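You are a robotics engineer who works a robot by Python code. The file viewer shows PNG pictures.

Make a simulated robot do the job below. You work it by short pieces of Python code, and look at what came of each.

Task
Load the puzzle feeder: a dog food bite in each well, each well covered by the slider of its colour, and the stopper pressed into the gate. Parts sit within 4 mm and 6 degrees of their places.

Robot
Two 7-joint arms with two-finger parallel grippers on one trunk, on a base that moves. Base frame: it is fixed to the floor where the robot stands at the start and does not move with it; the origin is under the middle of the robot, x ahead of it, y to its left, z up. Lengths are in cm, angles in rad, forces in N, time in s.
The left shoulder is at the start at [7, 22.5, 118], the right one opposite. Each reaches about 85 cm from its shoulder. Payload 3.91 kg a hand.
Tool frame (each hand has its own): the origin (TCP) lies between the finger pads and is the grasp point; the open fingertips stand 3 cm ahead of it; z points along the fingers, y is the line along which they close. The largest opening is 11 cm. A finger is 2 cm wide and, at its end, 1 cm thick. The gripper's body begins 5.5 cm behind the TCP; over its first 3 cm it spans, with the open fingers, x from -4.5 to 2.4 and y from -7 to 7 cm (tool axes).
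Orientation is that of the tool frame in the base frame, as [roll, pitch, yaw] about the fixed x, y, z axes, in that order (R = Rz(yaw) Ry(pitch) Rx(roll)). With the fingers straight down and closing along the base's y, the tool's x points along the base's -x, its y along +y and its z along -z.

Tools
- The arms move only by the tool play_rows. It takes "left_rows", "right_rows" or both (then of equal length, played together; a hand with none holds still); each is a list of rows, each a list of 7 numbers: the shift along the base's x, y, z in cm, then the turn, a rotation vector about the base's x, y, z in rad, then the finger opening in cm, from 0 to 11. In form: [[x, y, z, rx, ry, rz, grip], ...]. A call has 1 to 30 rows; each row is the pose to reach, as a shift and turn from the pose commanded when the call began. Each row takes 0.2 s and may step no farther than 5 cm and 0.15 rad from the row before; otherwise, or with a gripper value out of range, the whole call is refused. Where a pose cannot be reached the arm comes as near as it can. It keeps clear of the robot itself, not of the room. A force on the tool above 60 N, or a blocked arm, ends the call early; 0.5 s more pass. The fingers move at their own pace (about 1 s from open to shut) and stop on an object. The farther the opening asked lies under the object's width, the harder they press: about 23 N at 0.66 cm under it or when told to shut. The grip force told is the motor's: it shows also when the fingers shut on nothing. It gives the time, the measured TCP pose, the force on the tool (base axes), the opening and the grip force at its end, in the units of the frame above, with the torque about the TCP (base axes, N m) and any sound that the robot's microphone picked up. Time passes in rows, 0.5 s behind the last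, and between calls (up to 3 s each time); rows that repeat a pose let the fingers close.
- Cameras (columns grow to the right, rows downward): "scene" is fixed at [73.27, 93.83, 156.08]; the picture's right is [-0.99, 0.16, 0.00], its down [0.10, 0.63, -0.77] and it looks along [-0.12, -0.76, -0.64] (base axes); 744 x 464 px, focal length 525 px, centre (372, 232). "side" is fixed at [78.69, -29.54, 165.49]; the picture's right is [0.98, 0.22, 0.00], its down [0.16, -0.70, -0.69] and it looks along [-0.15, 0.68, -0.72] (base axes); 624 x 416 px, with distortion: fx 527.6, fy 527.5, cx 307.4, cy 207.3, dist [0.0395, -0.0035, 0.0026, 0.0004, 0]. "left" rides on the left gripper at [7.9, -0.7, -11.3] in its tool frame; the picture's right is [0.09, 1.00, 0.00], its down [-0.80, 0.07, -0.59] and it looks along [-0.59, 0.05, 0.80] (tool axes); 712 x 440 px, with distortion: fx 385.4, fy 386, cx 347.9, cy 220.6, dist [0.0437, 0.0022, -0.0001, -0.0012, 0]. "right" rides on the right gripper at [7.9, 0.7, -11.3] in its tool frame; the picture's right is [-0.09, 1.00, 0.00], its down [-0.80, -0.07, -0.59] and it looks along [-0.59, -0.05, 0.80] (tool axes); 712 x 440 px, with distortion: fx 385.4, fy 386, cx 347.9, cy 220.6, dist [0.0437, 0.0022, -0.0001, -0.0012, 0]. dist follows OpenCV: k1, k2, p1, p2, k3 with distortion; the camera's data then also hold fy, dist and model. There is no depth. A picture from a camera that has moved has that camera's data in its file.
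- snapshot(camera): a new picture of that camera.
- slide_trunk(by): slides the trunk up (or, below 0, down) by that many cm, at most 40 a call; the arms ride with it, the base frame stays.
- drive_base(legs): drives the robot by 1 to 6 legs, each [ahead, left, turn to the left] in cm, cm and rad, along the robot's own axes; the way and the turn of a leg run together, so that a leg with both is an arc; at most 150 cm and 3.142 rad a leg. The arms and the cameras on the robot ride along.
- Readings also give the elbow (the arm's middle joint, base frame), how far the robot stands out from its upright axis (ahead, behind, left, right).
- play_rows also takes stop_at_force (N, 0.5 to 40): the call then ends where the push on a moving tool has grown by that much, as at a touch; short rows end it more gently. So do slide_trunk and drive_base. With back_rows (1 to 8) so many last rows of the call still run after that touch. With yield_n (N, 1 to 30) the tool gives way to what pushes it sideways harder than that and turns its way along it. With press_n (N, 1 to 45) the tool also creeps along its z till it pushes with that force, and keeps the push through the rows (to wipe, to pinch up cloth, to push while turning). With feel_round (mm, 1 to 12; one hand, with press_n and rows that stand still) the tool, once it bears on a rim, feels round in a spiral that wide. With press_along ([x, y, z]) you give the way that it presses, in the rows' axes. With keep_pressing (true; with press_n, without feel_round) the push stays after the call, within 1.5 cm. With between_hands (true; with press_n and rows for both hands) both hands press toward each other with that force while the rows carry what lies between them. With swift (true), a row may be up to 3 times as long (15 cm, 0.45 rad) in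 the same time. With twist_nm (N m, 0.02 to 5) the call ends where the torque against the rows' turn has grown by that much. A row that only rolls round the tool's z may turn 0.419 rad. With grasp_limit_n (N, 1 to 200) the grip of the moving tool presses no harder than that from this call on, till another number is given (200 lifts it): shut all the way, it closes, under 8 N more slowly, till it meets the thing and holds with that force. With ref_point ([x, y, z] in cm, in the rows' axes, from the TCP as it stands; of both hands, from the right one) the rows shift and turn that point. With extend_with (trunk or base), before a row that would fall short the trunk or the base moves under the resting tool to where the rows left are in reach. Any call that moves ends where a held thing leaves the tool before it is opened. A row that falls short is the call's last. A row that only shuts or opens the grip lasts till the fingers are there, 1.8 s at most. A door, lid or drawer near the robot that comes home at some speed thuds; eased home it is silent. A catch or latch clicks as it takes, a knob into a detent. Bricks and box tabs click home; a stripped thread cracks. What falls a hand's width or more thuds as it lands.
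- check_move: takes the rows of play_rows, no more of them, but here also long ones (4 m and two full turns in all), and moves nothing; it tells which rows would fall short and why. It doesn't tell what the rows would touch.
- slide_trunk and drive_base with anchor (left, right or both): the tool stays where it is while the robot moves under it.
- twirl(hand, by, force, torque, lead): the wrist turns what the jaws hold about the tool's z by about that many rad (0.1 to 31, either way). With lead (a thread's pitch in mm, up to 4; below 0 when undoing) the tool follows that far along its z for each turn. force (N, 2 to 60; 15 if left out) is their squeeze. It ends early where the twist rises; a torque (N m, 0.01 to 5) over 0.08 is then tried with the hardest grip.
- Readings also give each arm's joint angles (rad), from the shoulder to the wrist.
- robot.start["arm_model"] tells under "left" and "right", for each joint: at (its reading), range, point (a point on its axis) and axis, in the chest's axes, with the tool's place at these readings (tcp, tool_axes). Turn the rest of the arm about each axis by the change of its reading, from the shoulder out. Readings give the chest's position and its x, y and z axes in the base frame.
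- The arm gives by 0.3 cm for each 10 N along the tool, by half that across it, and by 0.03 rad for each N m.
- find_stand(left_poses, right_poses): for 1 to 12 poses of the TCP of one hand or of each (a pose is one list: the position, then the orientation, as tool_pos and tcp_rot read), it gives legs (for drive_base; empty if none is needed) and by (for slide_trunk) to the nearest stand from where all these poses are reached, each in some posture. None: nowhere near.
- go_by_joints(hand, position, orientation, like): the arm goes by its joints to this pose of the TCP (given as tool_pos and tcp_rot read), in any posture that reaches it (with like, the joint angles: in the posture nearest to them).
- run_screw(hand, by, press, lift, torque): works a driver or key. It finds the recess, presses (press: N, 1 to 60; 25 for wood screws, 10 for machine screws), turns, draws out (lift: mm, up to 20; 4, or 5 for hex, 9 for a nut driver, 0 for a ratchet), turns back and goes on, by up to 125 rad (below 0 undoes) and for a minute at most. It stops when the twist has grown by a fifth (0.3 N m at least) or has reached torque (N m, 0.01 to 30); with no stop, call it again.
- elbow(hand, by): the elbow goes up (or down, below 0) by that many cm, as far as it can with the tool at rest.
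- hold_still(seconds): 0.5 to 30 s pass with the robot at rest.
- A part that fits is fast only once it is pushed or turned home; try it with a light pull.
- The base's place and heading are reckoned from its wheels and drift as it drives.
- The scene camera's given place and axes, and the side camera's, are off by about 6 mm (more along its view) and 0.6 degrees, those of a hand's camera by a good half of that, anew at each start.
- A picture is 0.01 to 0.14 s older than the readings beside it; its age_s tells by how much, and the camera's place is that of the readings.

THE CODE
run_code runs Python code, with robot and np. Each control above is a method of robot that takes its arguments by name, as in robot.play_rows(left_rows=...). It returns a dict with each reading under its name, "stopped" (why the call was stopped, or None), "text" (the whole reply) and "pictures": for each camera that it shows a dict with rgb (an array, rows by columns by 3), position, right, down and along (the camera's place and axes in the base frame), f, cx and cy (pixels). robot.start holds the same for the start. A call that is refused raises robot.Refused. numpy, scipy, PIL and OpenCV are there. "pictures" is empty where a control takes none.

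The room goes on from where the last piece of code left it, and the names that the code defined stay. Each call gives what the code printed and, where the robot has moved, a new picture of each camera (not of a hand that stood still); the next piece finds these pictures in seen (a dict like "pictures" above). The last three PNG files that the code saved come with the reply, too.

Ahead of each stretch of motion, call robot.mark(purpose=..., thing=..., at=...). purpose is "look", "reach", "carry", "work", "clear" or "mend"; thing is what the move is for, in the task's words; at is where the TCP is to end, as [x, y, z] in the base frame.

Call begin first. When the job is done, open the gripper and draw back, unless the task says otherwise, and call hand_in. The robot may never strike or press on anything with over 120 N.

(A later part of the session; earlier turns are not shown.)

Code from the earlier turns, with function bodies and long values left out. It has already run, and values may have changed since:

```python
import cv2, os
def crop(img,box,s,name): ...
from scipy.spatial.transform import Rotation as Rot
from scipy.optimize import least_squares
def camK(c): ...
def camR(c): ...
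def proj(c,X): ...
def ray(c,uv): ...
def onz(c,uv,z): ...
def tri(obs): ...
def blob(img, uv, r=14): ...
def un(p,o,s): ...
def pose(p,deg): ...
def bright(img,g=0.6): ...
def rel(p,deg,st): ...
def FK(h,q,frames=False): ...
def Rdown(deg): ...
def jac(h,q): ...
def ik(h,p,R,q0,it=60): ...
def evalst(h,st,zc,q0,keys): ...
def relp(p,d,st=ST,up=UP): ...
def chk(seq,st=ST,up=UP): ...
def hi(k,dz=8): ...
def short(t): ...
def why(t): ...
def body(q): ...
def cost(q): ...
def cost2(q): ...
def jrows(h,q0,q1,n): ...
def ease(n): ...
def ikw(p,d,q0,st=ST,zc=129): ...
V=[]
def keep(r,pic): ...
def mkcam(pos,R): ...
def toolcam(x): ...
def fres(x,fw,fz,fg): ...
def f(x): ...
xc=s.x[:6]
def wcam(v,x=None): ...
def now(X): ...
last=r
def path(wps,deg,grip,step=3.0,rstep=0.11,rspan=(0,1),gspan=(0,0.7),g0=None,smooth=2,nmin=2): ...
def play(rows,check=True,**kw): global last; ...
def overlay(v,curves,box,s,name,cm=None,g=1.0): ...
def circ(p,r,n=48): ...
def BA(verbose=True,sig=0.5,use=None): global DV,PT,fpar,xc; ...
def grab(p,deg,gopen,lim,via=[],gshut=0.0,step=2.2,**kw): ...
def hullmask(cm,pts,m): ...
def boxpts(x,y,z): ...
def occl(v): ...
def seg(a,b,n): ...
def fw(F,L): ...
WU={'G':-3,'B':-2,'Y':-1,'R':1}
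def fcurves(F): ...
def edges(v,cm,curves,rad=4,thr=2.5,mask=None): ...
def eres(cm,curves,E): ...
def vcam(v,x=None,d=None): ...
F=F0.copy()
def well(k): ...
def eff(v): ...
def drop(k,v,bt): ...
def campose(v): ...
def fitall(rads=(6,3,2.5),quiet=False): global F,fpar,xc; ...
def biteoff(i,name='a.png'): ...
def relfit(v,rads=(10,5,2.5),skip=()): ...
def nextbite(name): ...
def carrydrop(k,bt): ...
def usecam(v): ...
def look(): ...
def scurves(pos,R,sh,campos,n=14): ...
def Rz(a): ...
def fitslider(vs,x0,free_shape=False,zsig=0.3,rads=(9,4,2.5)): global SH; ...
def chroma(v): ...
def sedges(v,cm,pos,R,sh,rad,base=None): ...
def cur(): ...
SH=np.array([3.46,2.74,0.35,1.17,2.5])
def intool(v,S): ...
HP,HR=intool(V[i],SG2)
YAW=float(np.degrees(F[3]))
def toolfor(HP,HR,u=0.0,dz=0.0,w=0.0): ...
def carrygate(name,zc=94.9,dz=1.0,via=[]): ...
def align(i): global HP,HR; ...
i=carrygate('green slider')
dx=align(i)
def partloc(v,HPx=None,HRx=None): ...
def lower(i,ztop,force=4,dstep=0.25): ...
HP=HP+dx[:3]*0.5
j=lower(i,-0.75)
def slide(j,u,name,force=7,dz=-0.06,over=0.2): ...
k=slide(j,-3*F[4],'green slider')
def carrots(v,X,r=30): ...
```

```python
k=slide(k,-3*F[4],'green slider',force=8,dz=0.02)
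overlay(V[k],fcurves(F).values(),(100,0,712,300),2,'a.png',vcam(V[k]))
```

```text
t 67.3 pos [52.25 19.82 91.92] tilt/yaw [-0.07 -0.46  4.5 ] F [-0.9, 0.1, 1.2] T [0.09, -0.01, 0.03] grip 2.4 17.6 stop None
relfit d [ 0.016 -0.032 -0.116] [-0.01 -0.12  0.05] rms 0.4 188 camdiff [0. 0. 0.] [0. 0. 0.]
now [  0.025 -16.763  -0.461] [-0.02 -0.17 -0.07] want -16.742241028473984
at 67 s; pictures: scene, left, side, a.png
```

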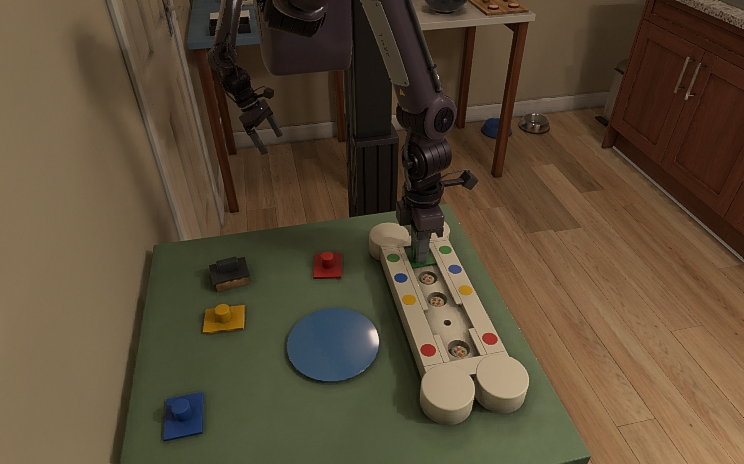

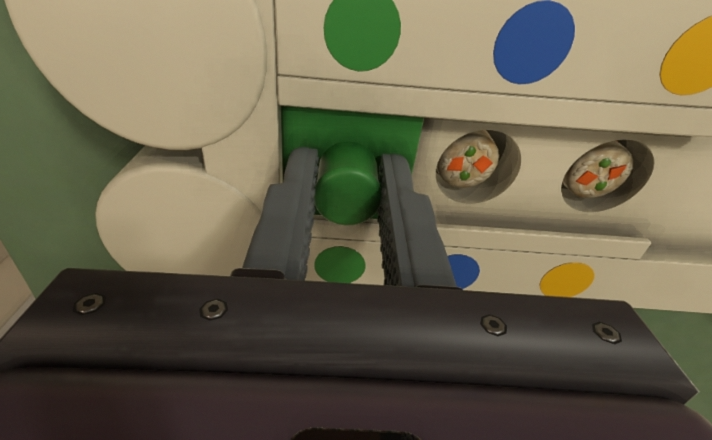

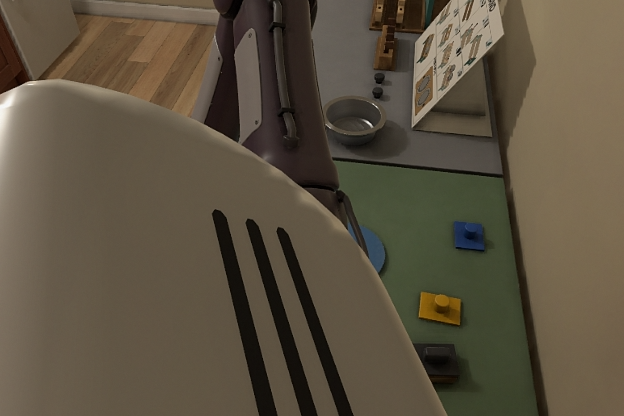

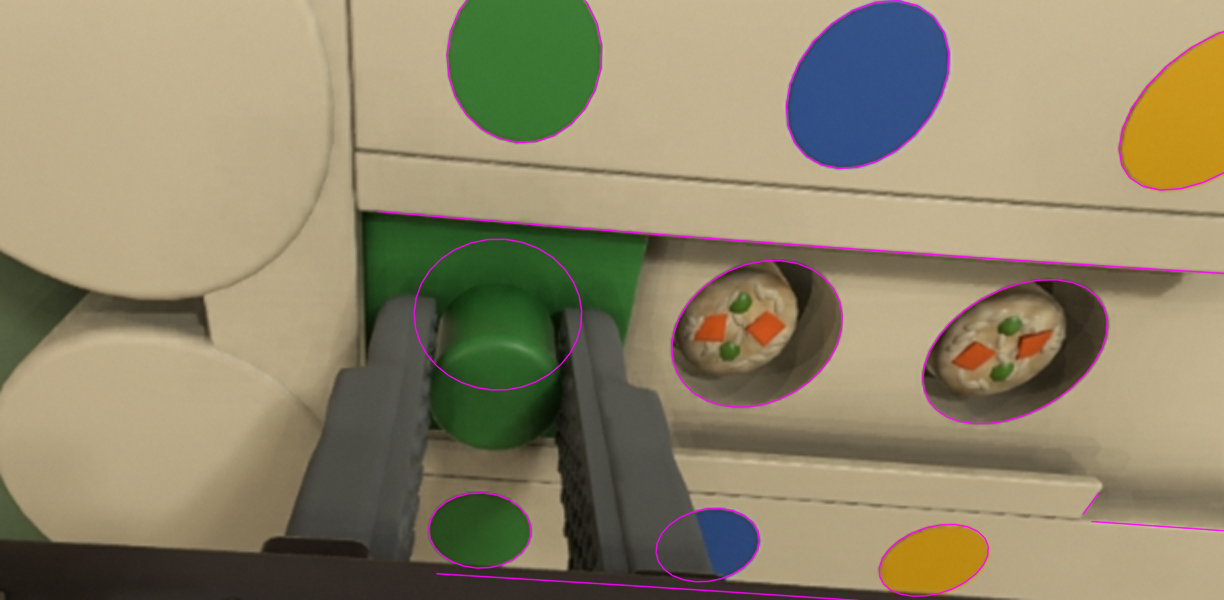

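```python
def guess(nm):
    c_=np.array([PT[nm+str(a)] for a in range(4)]); e=[c_[1]-c_[0]+c_[2]-c_[3],c_[2]-c_[1]+c_[3]-c_[0]]
    e=sorted(e,key=lambda a:-np.linalg.norm(a)); an=np.array([np.arctan2(e[0][1],e[0][0]),np.arctan2(e[1][1],e[1][0])+np.pi/2])
    a=np.angle(np.exp(2j*an).sum())/2
    return np.r_[c_.mean(0)+[-0.15,-0.1,0.1],a%np.pi]
for nm in ['green','blue','yellow','red','stop']: s_=guess(nm); print(nm,s_[:3],np.degrees(s_[3]))
def route(seq):
    p,R=cur(); return robot.check_move(left_rows=[[*(np.array(q)-p),*Rot.from_matrix(Rdown(d)@R.T).as_rotvec(),3] for q,d in seq])['text']
SB=guess('blue'); yb=np.degrees(SB[3])-180; p,R=cur(); gate=fw(F,(0,0,0))[0]
print(route([((p[0],p[1],96),YAW),((*SB[:2],93.6),yb),((*SB[:2],88.7),yb),((*SB[:2],94),yb),((*gate[:2],95),YAW),((*gate[:2],91.7),YAW)]))
```

```text
green [66.675 50.62  85.321] 111.43324361335424
blue [93.892 46.312 85.17 ] 94.85074276742183
yellow [89.335 27.6   85.158] 0.6222598952878496
red [69.917 16.258 85.196] 84.06282046496865
stop [88.989 16.585 86.633] 12.69932267610925
every row is in reach
at 67 s; pictures: scene, side
```

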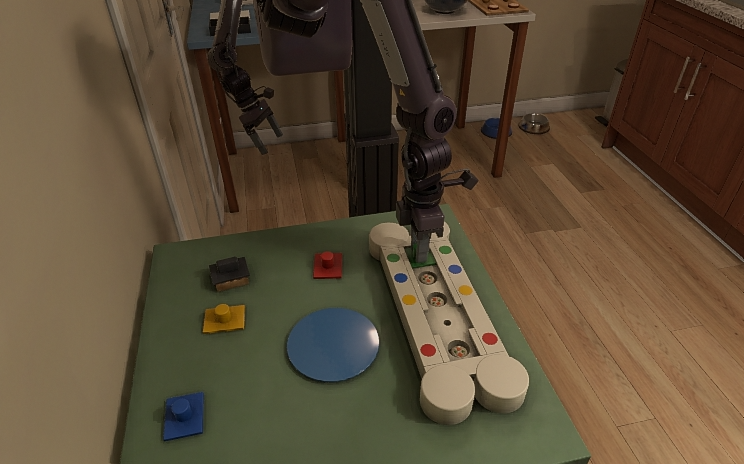

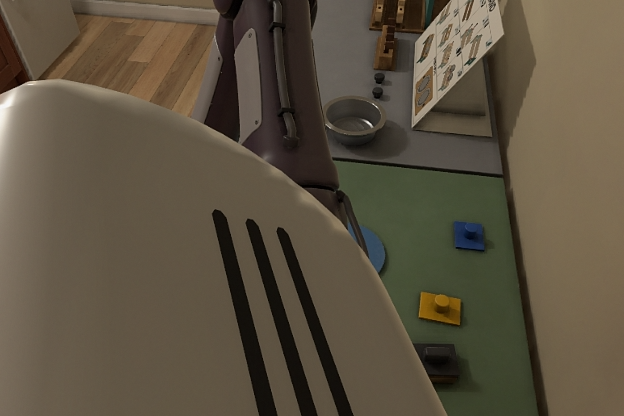

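```python
def leave_to(tgt,deg,name,gopen=5.0,grel=3.1,via=[],zc=95.8,rspan=(0.05,0.95),zgr=88.8):
    global cur
    p,R=cur()
    robot.mark(purpose='clear',thing=name[0],at=[round(p[0],1),round(p[1],1),94.5])
    play([[0,0,0,0,0,0,grel]])
    robot.mark(purpose='reach',thing=name[1],at=[round(tgt[0],1),round(tgt[1],1),zgr])
    c0=cur; cur=lambda:(p+[0,0,2.7],R)
    try: rows=path([[p[0],p[1],zc]]+via+[tgt],deg,gopen,rspan=rspan,gspan=(0.1,0.7),step=3.0)
    finally: cur=c0
    rows=[[0,0,0.6,0,0,0,grel],[0,0,1.7,0,0,0,grel],[0,0,2.7,0,0,0,grel]]+[list(np.array(r_)+[0,0,2.7,0,0,0,0]) for r_ in rows]
    play(rows); i=look(); print(last['left_joint angles']); return i
i=leave_to([SB[0],SB[1],93.6],yb,('green slider','blue slider'))
def seeslider(i,S):
    S=fitslider([V[i]],np.r_[S[:2],85.33,S[3]],False,zsig=0.03,rads=(12,5,2.5))
    overlay(V[i],scurves(S[:3],Rz(S[3]),SH,vcam(V[i])['position']).values(),(260,30,450,210),5,'a.png',vcam(V[i]),0.7); return S
SB=seeslider(i,SB)
```

```text
t 68.9 pos [52.22 19.9  91.8 ] tilt/yaw [-0.08 -0.29  4.45] F [0.8, 0.1, -0.2] T [0.02, 0.01, -0.01] grip 3.12 0.1 stop None
t 74.8 pos [94.05 46.33 93.46] tilt/yaw [ -0.74   0.08 -84.55] F [0.2, -0.7, -0.3] T [-0.02, -0.02, 0.01] grip 4.96 0.1 stop None
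[-0.883, 2.07, -0.398, 1.117, -0.302, 0.756, 0.274]
slider [93.569 46.268 85.331] 94.73 [3.46 2.74 0.35 1.17 2.5 ] rms 0.6 85 sd [0.007 0.01  0.021 0.003 0.001 0.001 0.001 0.001 0.001]
at 75 s; pictures: scene, left, side, a.png
```

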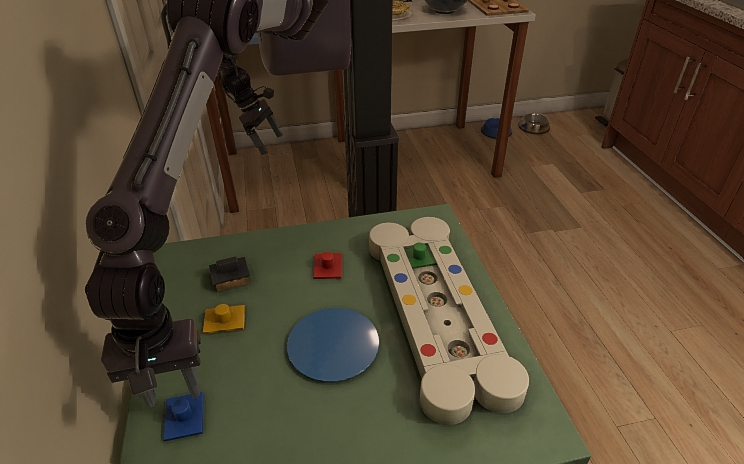

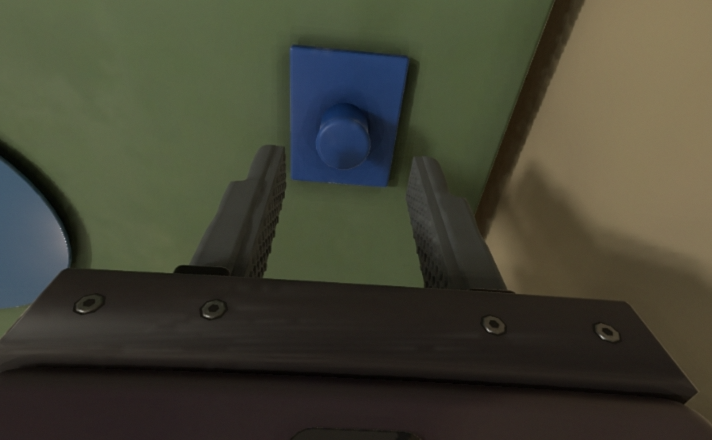

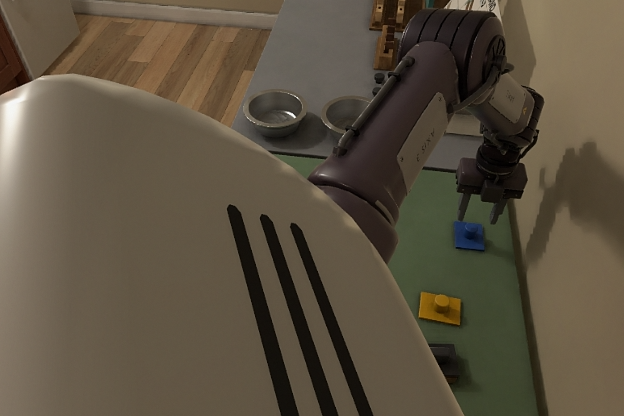

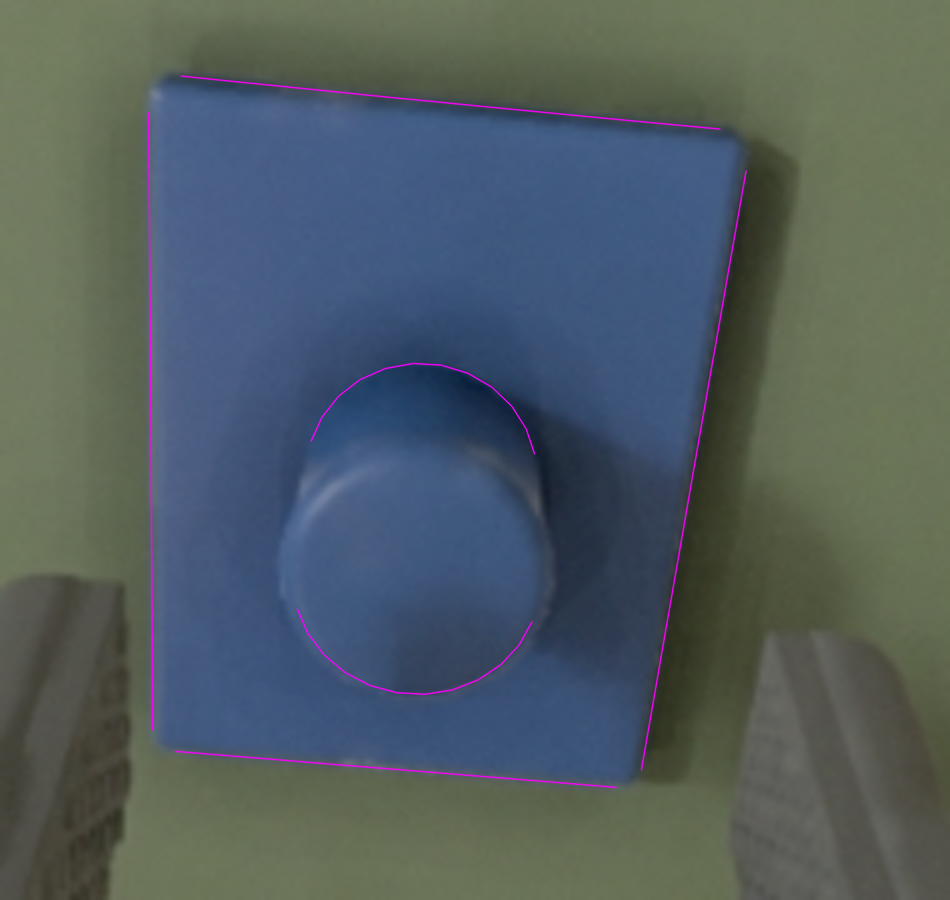

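```python
def gripslider(S,yaw):
    global HP,HR
    grab([S[0],S[1],88.76],yaw,3.8,20,step=1.6); i=look()
    S2=fitslider([V[i]],S,False,zsig=0.02,rads=(6,3,2.5))
    HP,HR=intool(V[i],S2); print('slider in tool',HP,HR)
    overlay(V[i],scurves(S2[:3],Rz(S2[3]),SH,vcam(V[i])['position']).values(),(240,50,470,280),4,'a.png',vcam(V[i]),0.7); return i
i=gripslider(SB,np.degrees(SB[3])-180)
```

```text
t 77.9 pos [93.63 46.14 88.89] tilt/yaw [  0.29  -0.01 -85.06] F [-0.4, 0.5, 0.0] T [-0.03, 0.04, -0.02] grip 2.42 18.6 stop None
slider [93.559 46.039 85.413] 94.85 [3.46 2.74 0.35 1.17 2.5 ] rms 0.73 62 sd [0.009 0.012 0.023 0.004 0.001 0.001 0.001 0.001 0.001]
slider in tool [ 0.005 -0.014  3.496] [[ 1.    -0.     0.002]
 [-0.    -1.     0.003]
 [ 0.002 -0.003 -1.   ]]
at 78 s; pictures: scene, left, side, a.png
```

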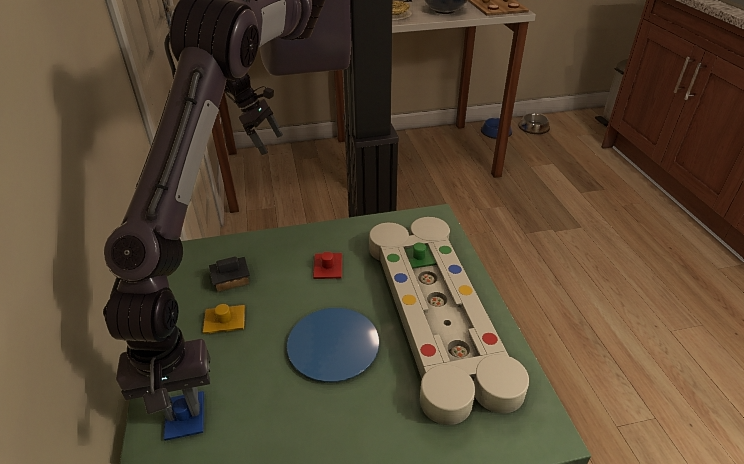

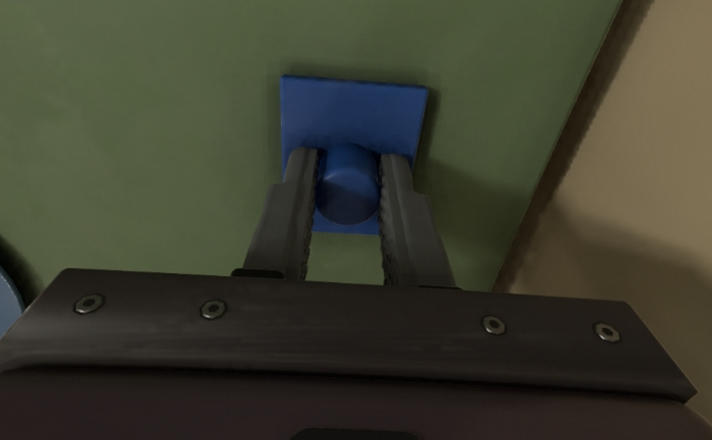

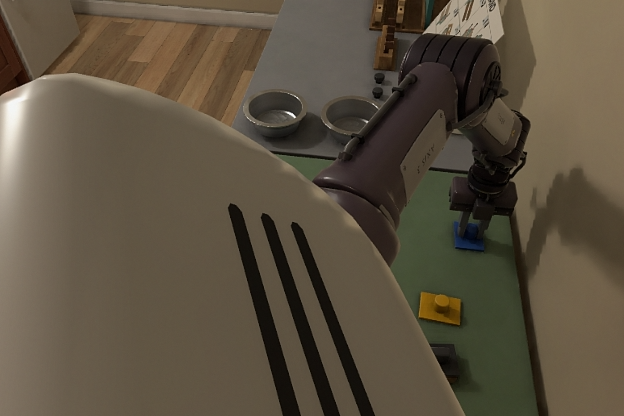

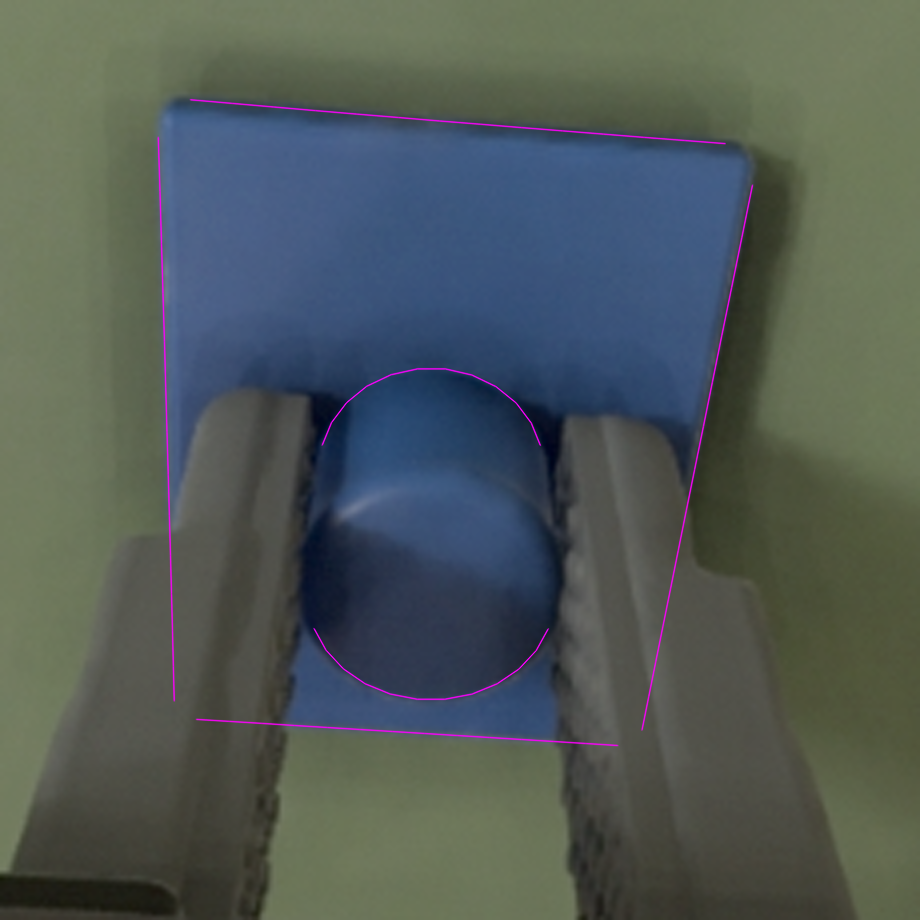

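```python
def carrygate(name,zc=94.9,dz=1.0,via=[],rspan=(0.12,0.92)):
    p,R=cur(); t,Rt=toolfor(HP,HR,0,dz)
    robot.mark(purpose='carry',thing=name,at=[round(float(a),1) for a in toolfor(HP,HR,0,-0.5)[0]])
    rows=path([[p[0],p[1],zc]]+via+[[t[0],t[1],zc],t],Rt,0,rspan=rspan,step=3.0); rows.append(rows[-1])
    play(rows); i=look(); print(last['left_joint angles'])
    V[i]['held']=[HP+boxpts([-3.55,3.55],[-2.85,2.85],[-.55,0])@HR.T]
    V[i]['occ']=list(OCC); V[i]['skip']=list(SKIP)
    return i
def placed(kk):
    u=WU[kk]*F[4]; SKIP.append('well'+kk); OCC.append(fw(F,np.r_[circ((0,u,-.5),1.35),circ((0,u,2.1),1.35)]))
OCC=[];SKIP=[]; placed('G')
_relfit=relfit
def relfit(v,rads=(10,5,2.5)):
    v['occ']=list(OCC); v['skip']=list(SKIP); return _relfit(v,rads,skip=SKIP)
i=carrygate('blue slider'); dx=align(i)
```

```text
t 82.5 pos [50.98 36.76 93.36] tilt/yaw [0.14 0.18 4.16] F [0.0, -0.7, -1.0] T [0.0, 0.02, 0.01] grip 2.42 18.1 stop None
[0.476, 2.187, -2.239, 1.607, 0.101, 0.499, 1.244]
relfit d [-0.03  -0.151 -0.027] [-0.05 -0.02 -0.01] rms 0.32 245 camdiff [0. 0. 0.] [0. 0. 0.]
in-hand change [ 0.056  0.017 -0.001] -0.1 48
part in feeder frame [0.03  0.184 0.999] [-0.13  0.04 -0.22]
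at 83 s; pictures: scene, left, side, a.png
```

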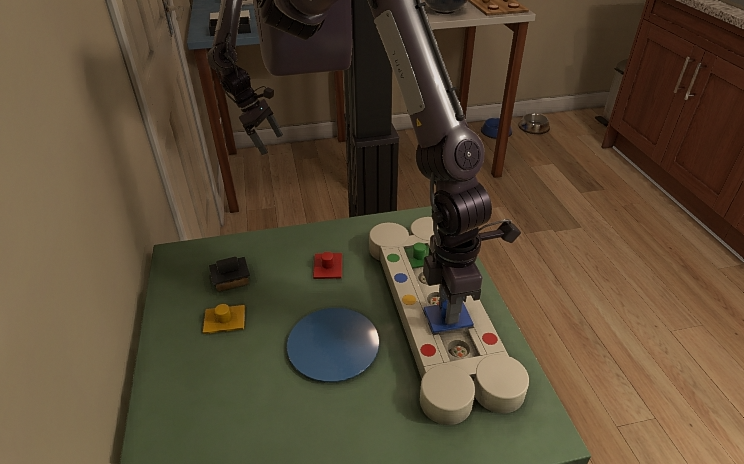

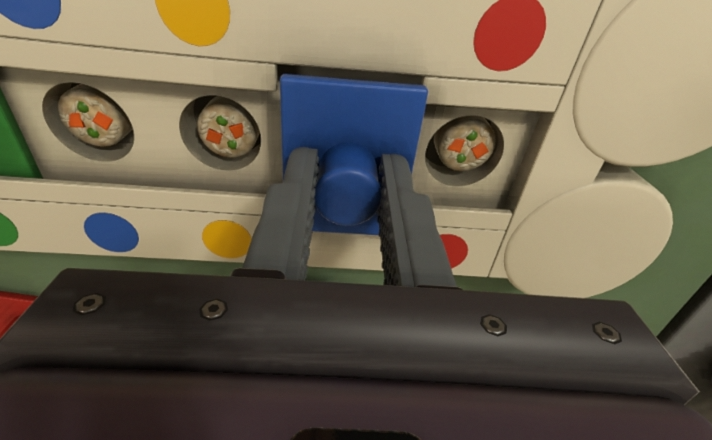

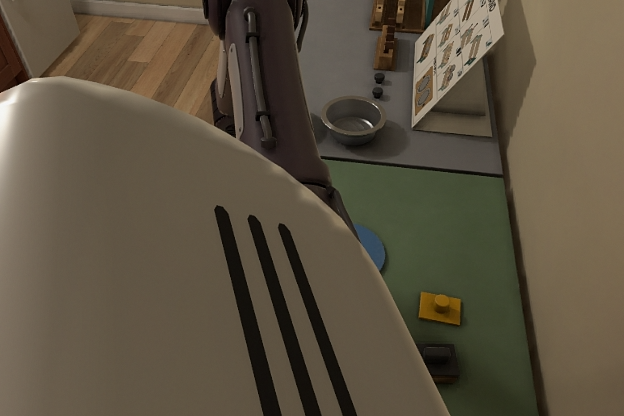

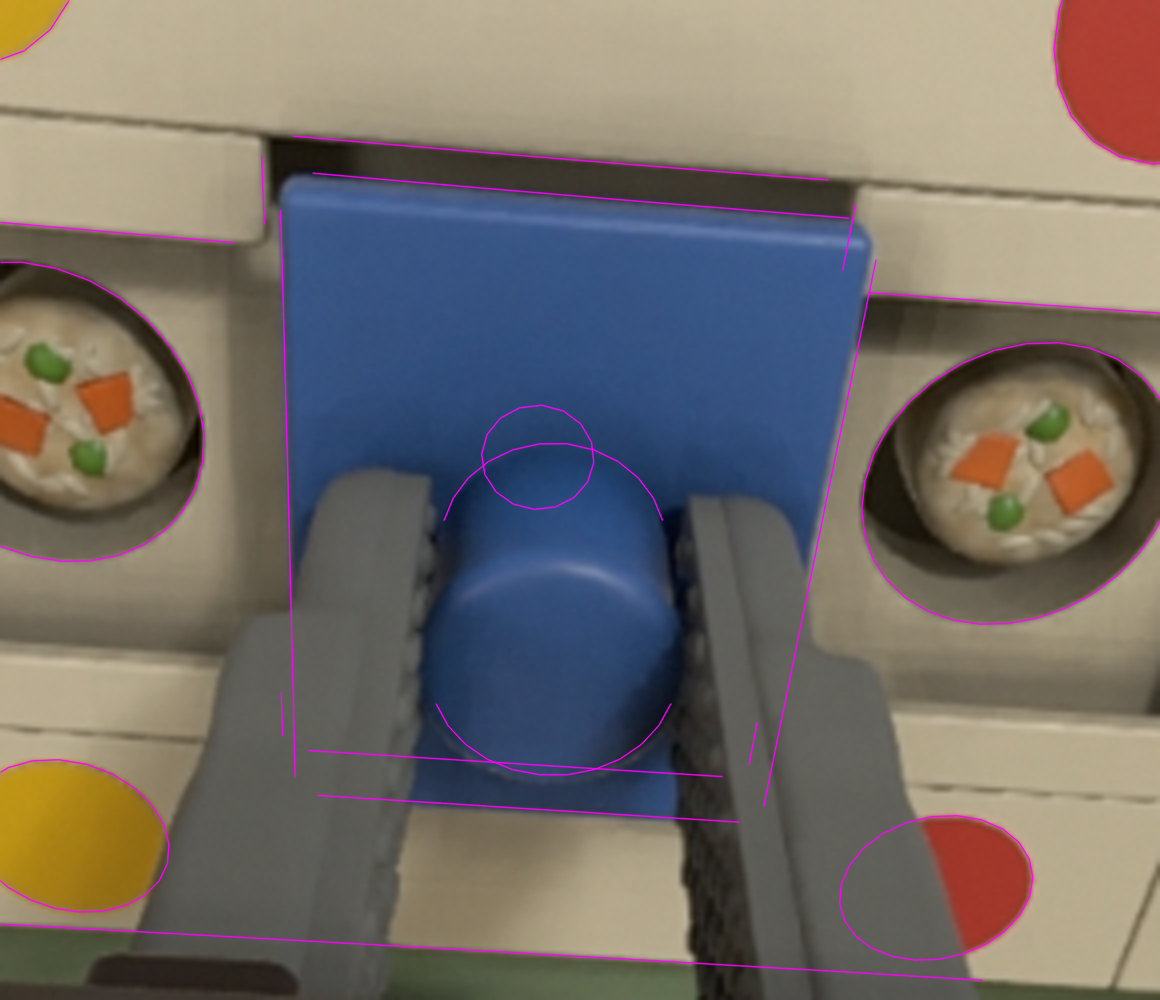

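```python
def lower(i,ztop,force=4,dstep=0.25,gain=0.85):
    loc,rv=partloc(V[i]); print('from',loc,np.degrees(rv).round(2))
    rvw=-Rz(F[3])@rv*gain; pe,Re=eff(V[i])
    sh=Rz(F[3])@np.array([-loc[0],-loc[1],0])*gain-np.cross(rvw,Re@HP); D=loc[2]-ztop
    n=int(np.ceil((D-0.1)/dstep)); rows=[[sh[0],sh[1],-z,*rvw,0] for z in np.linspace(0.1,D,n+1)]
    play(rows,stop_at_force=force); j=look(); V[j]['held']=V[i]['held']; relfit(V[j]); loc,rv=partloc(V[j]); print('now',loc,np.degrees(rv).round(2)); return j
HP=HP+dx[:3]*0.5
j=lower(i,-0.7)
crop(bright(V[j]['pic']['rgb'],.8),(210,30,500,280),4,'a.png')
```

```text
from [0.058 0.176 0.998] [-0.13  0.04 -0.12]
t 85.0 pos [51.09 36.47 91.94] tilt/yaw [0.14 0.29 4.16] F [0.1, -0.4, -1.3] T [0.02, 0.01, 0.01] grip 2.42 18.2 stop stopped in row 8 (left hand): the force on the tool changed by as much as was asked; the commanded pose now lies on the row's line, as far along as the tool got
["stopped in row 8 (left hand): the force on the tool changed by as much as was asked; the commanded pose now lies on the row's line, as far along as the tool got"]
relfit d [-0.038 -0.041  0.006] [-0.04 -0.04 -0.01] rms 0.25 207 camdiff [0. 0. 0.] [0. 0. 0.]
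now [ 0.018 -0.032 -0.518] [-0.12  0.01 -0.11]
at 85 s; pictures: scene, left, side, a.png
```

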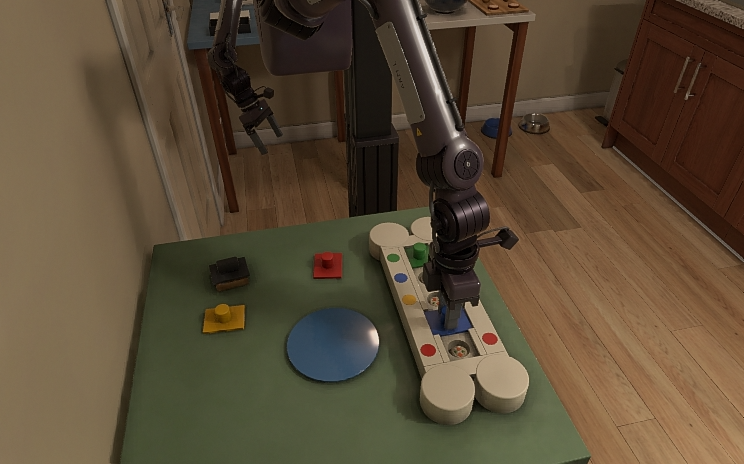

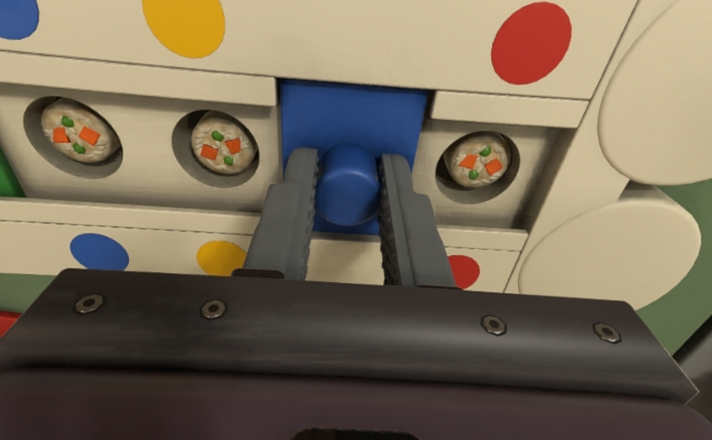

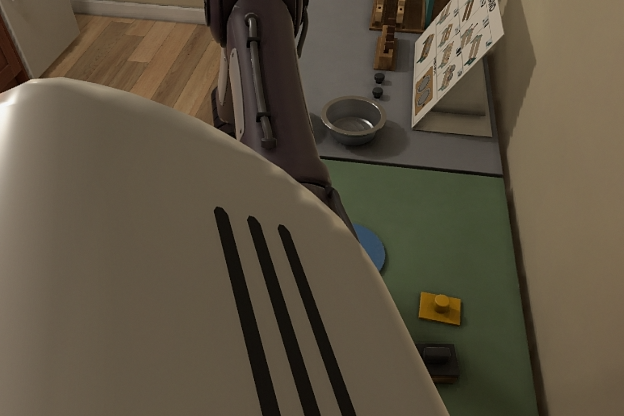

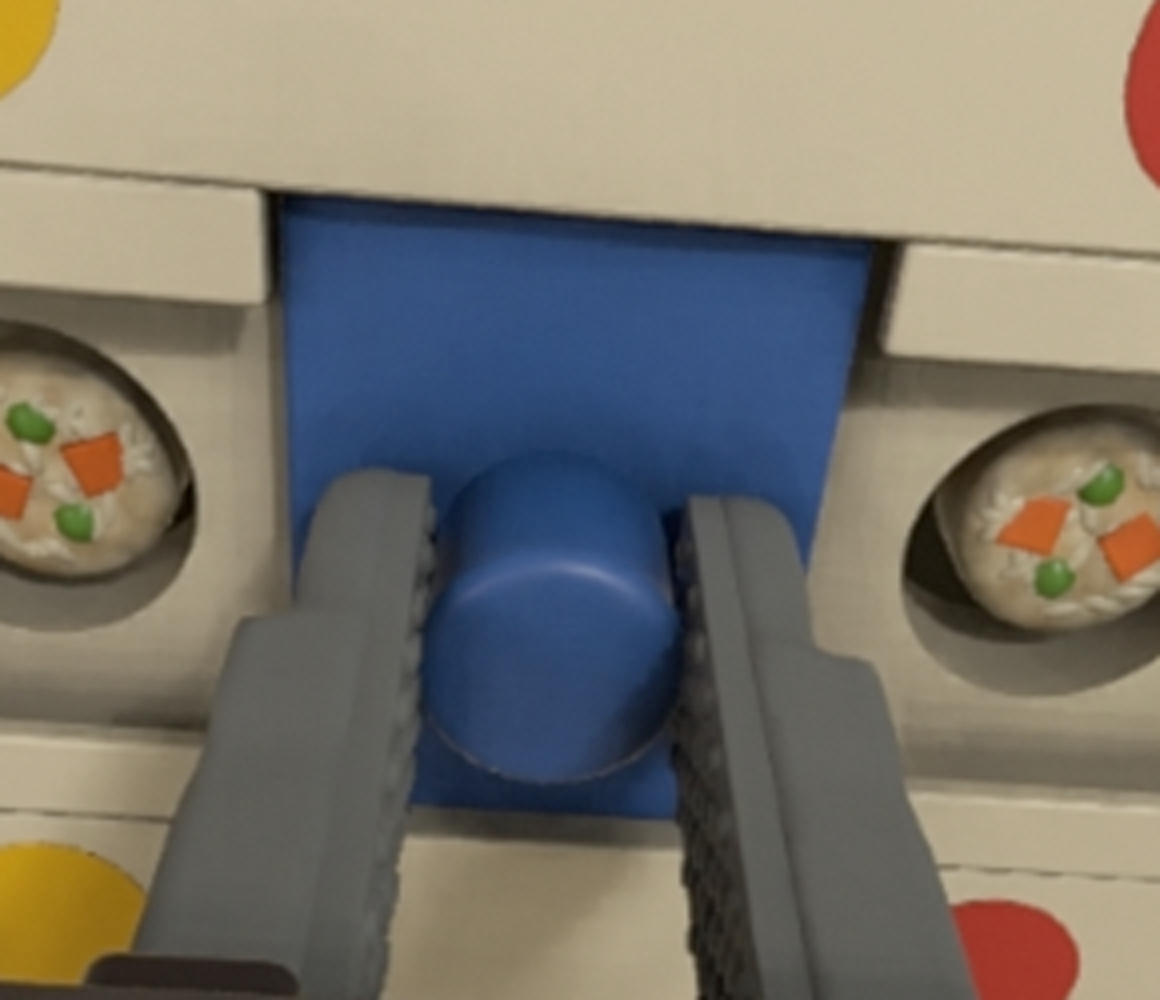

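```python
k=slide(j,-2*F[4],'blue slider',force=9,dz=0.0,over=0.15)
overlay(V[k],fcurves(F).values(),(100,0,712,300),2,'a.png',vcam(V[k]))
```

```text
t 90.7 pos [51.59 25.32 91.83] tilt/yaw [0.14 0.29 4.16] F [0.4, -0.7, 2.4] T [0.01, 0.01, 0.03] grip 2.42 18.2 stop None
relfit d [-0.123  0.015  0.017] [-0.07 -0.04  0.04] rms 0.47 214 camdiff [0. 0. 0.] [0. 0. 0.]
now [ -0.092 -11.304  -0.53 ] [-0.03  0.11 -0.07] want -11.161494018982655
at 91 s; pictures: scene, left, side, a.png
```

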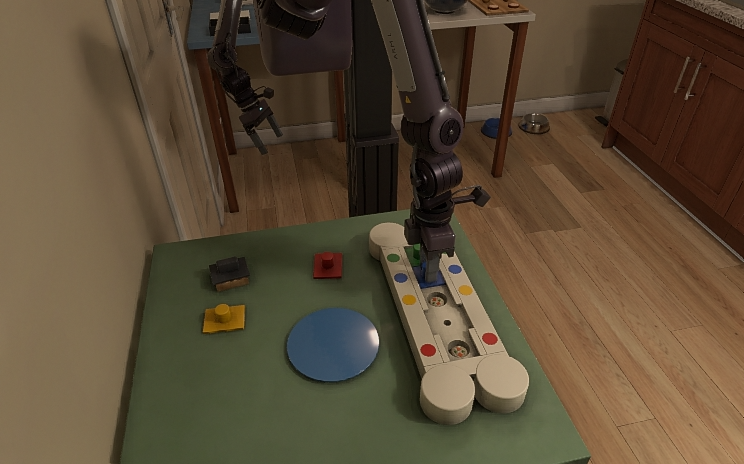

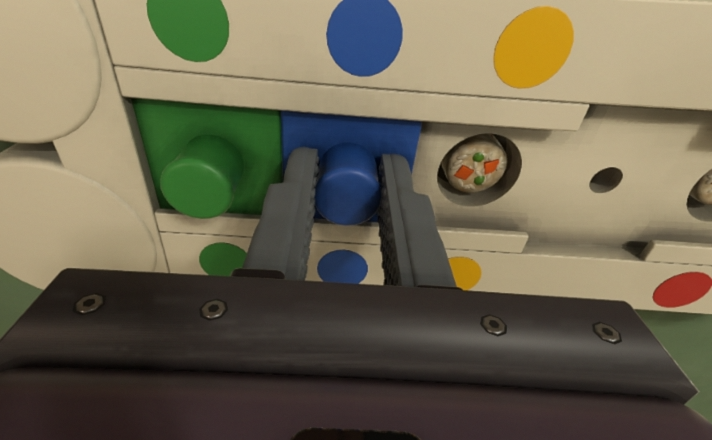

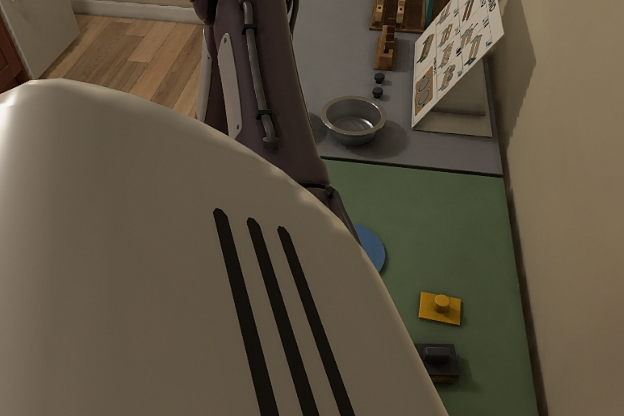

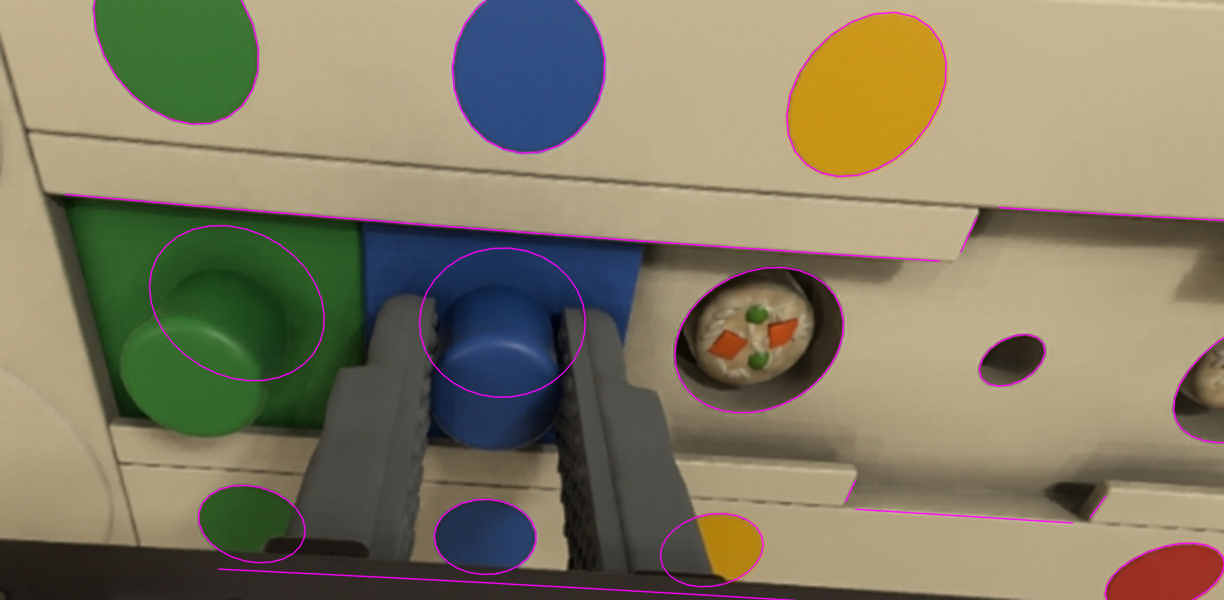

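```python
placed('B')
SY=guess('yellow')+[-0.25,-0.05,0,0]; yy=np.degrees(SY[3])
i=leave_to([SY[0],SY[1],93.6],yy,('blue slider','yellow slider'))
SY=seeslider(i,SY)
```

```text
t 91.6 pos [51.84 25.24 91.82] tilt/yaw [0.31 0.24 4.22] F [-0.2, 0.5, 0.2] T [0.02, 0.02, -0.02] grip 3.13 0.0 stop None
t 95.7 pos [88.9  27.54 93.54] tilt/yaw [-0.09 -0.12  1.12] F [-0.7, -0.6, -0.4] T [0.02, 0.03, -0.01] grip 5.01 0.0 stop None
[0.079, 2.039, -0.88, 1.951, -0.689, 0.18, 1.74]
slider [89.002 27.618 85.757] 0.16 [3.46 2.74 0.35 1.17 2.5 ] rms 1.63 87 sd [0.013 0.007 0.031 0.003 0.001 0.001 0.001 0.001 0.001]
at 96 s; pictures: scene, left, side, a.png
```

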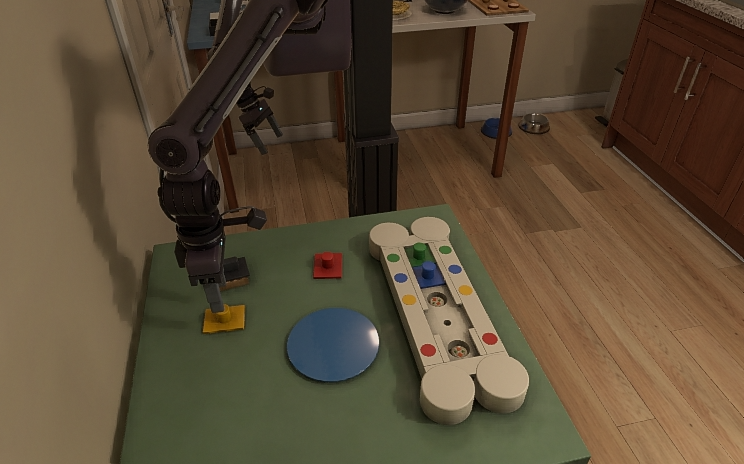

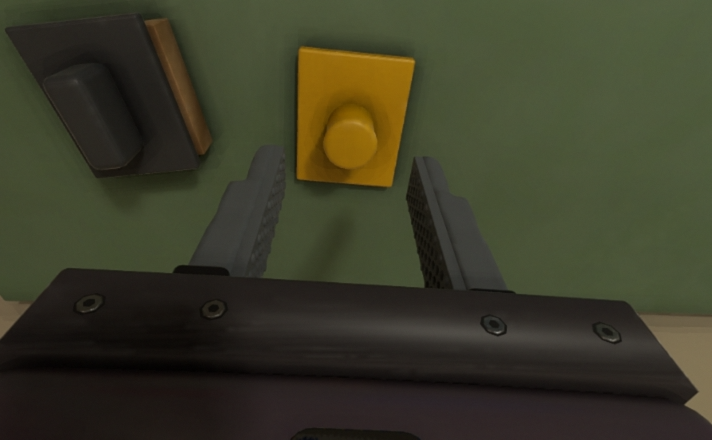

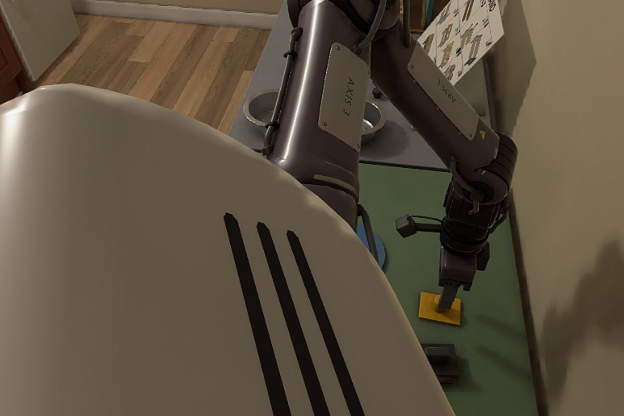

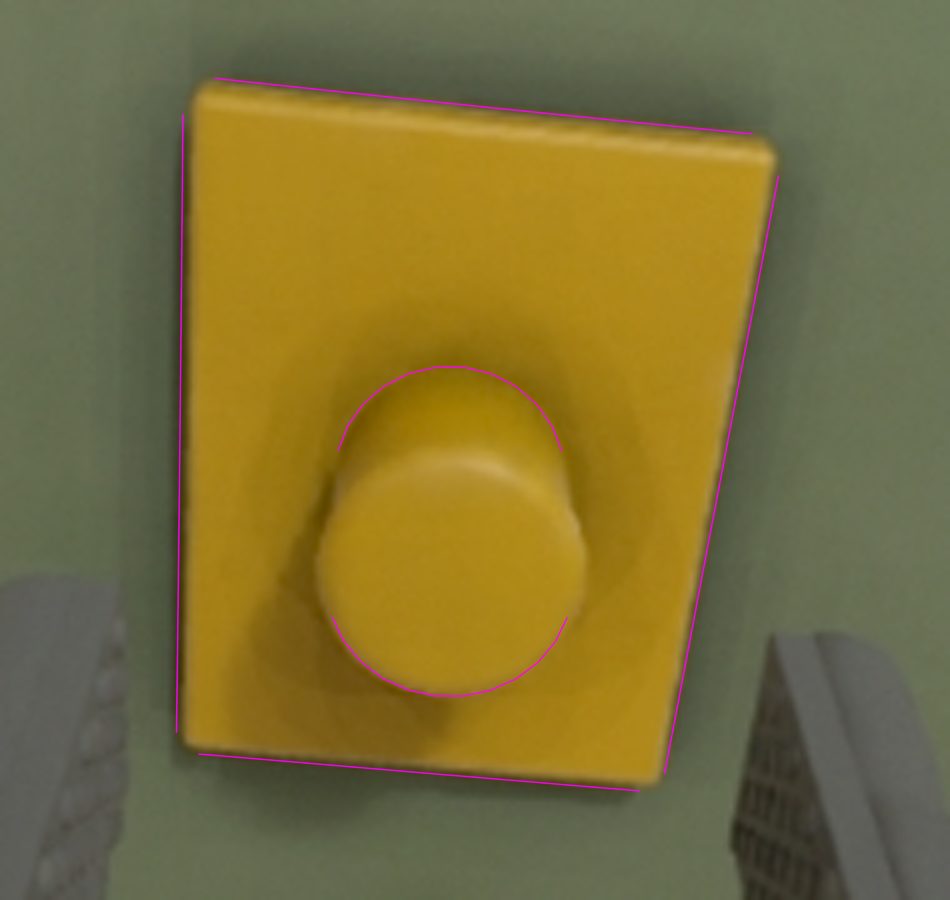

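```python
def infl(e): return SH+np.array([e,e,0,0,0])
def fitslider(vs,x0,free_shape=False,zsig=0.3,rads=(9,4,2.5)):
    z=85.34; x=np.array([x0[0],x0[1],x0[3],0.]); xp=x.copy(); v=vs[0]; cm=vcam(v)
    for rad in rads:
        E=sedges(v,cm,np.r_[x[:2],z],Rz(x[2]),infl(x[3]),rad)
        s=least_squares(lambda x:np.r_[eres(cm,scurves(np.r_[x[:2],z],Rz(x[2]),infl(x[3]),cm['position']),E)/0.7,(x-xp)/[1,1,.1,.1]],x,loss='soft_l1',x_scale='jac'); x=s.x
    print('slider',x[:2],np.degrees(x[2]).round(2),'infl',x[3].round(3),'rms',np.sqrt(np.mean(s.fun**2)).round(2),len(s.fun))
    return np.r_[x[:2],z,x[2]]
def align(i):
    v=V[i]; relfit(v); pe,Re=eff(v)
    held=v.pop('held'); base=occl(v); v['held']=held
    t=toolcam(xc); x=np.zeros(4); dp=lambda x:np.r_[x[:2],0]
    for rad in (6,3,2.5):
        E=sedges(v,t,HP+dp(x),HR@Rz(x[3]),infl(x[2]),rad,base)
        s=least_squares(lambda x:np.r_[eres(t,scurves(HP+dp(x),HR@Rz(x[3]),infl(x[2]),t['position']),E)/0.7,x/[.3,.3,.1,.03]],x,loss='soft_l1'); x=s.x
    print('in-hand change',x[:2],'infl',x[2].round(3),np.degrees(x[3]).round(2),len(s.fun))
    Sp=pe+Re@(HP+dp(x)); SR=Re@HR@Rz(x[3])
    loc=Rz(F[3]).T@(Sp-F[:3]); Rl=Rz(F[3]).T@SR
    if Rl[0,0]<0: Rl=Rl@Rz(np.pi)
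    print('part in feeder frame',loc,np.degrees(Rot.from_matrix(Rl).as_rotvec()).round(2))
    overlay(v,list(fcurves(F).values())+list(scurves(Sp,SR,infl(x[2]),vcam(v)['position']).values()),(210,30,500,280),4,'a.png',vcam(v),0.8)
    return np.r_[x[:2],0,x[3]]
iY=i
SY=seeslider(i,SY)
i=gripslider(SY,np.degrees(SY[3]))
```

```text
slider [89.178 27.634] 0.18 infl 0.079 rms 0.6 81
t 98.1 pos [89.19 27.77 88.61] tilt/yaw [0.15 0.17 0.02] F [0.2, 0.6, -0.6] T [0.01, 0.01, -0.01] grip 2.44 18.5 stop None
slider [89.191 27.766] 0.26 infl 0.054 rms 1.03 55
slider in tool [ 0.022 -0.009  3.291] [[-1.     0.005  0.004]
 [ 0.005  1.     0.003]
 [-0.004  0.003 -1.   ]]
at 98 s; pictures: scene, left, side, a.png
```

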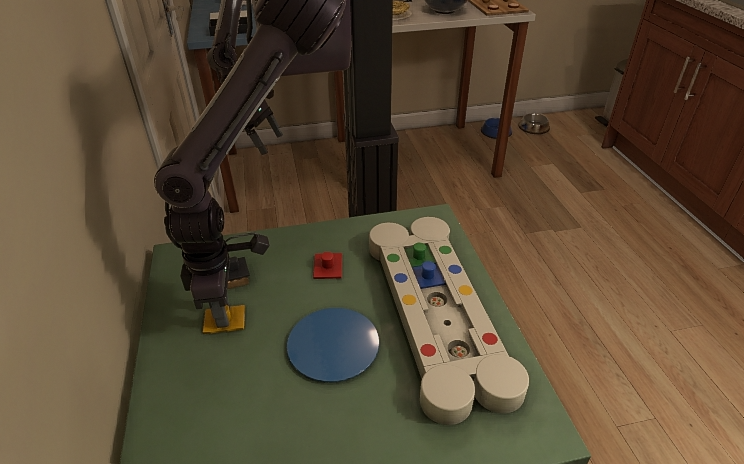

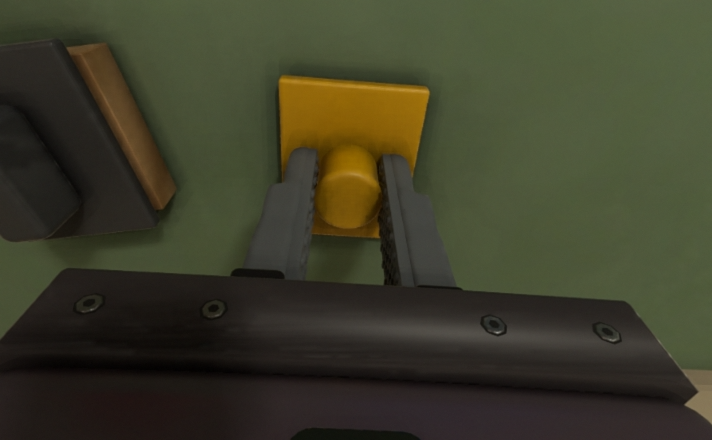

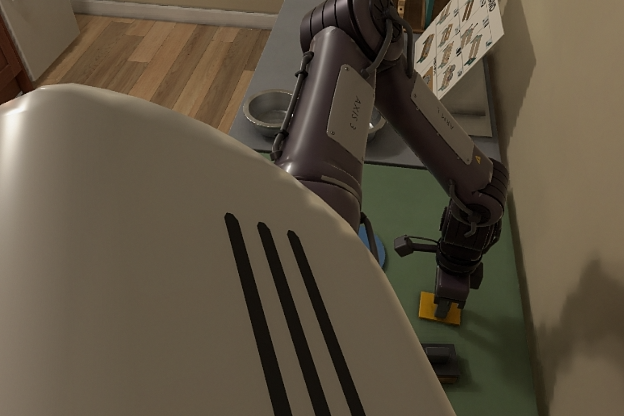

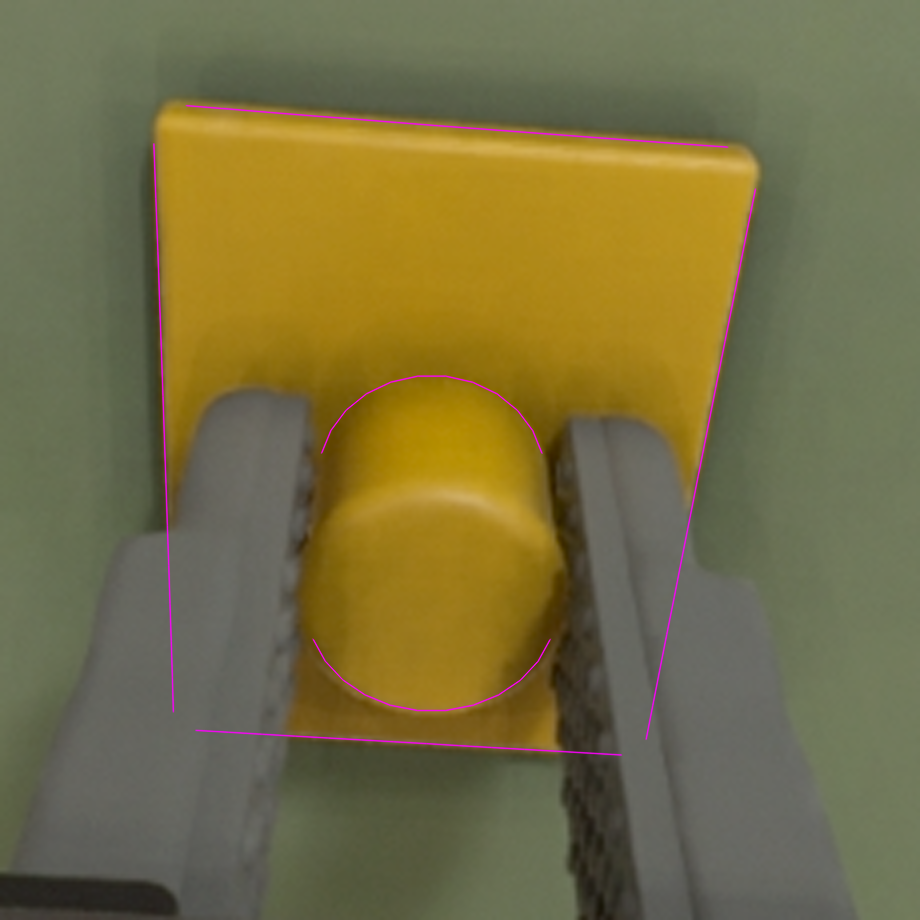

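```python
iY2=i
i=carrygate('yellow slider'); dx=align(i)
```

```text
t 102.3 pos [50.81 36.56 93.14] tilt/yaw [0.31 0.18 3.7 ] F [0.1, -0.1, -0.5] T [0.03, 0.02, -0.01] grip 2.44 18.2 stop None
[0.435, 2.161, -2.25, 1.611, 0.166, 0.483, 1.274]
relfit d [-0.011 -0.094 -0.019] [-0.   -0.02 -0.01] rms 0.32 209 camdiff [0. 0. 0.] [0. 0. 0.]
in-hand change [0.059 0.008] infl 0.021 -0.07 55
part in feeder frame [-0.074 -0.027  0.93 ] [ 0.14 -0.15 -0.41]
at 102 s; pictures: scene, left, side, a.png
```

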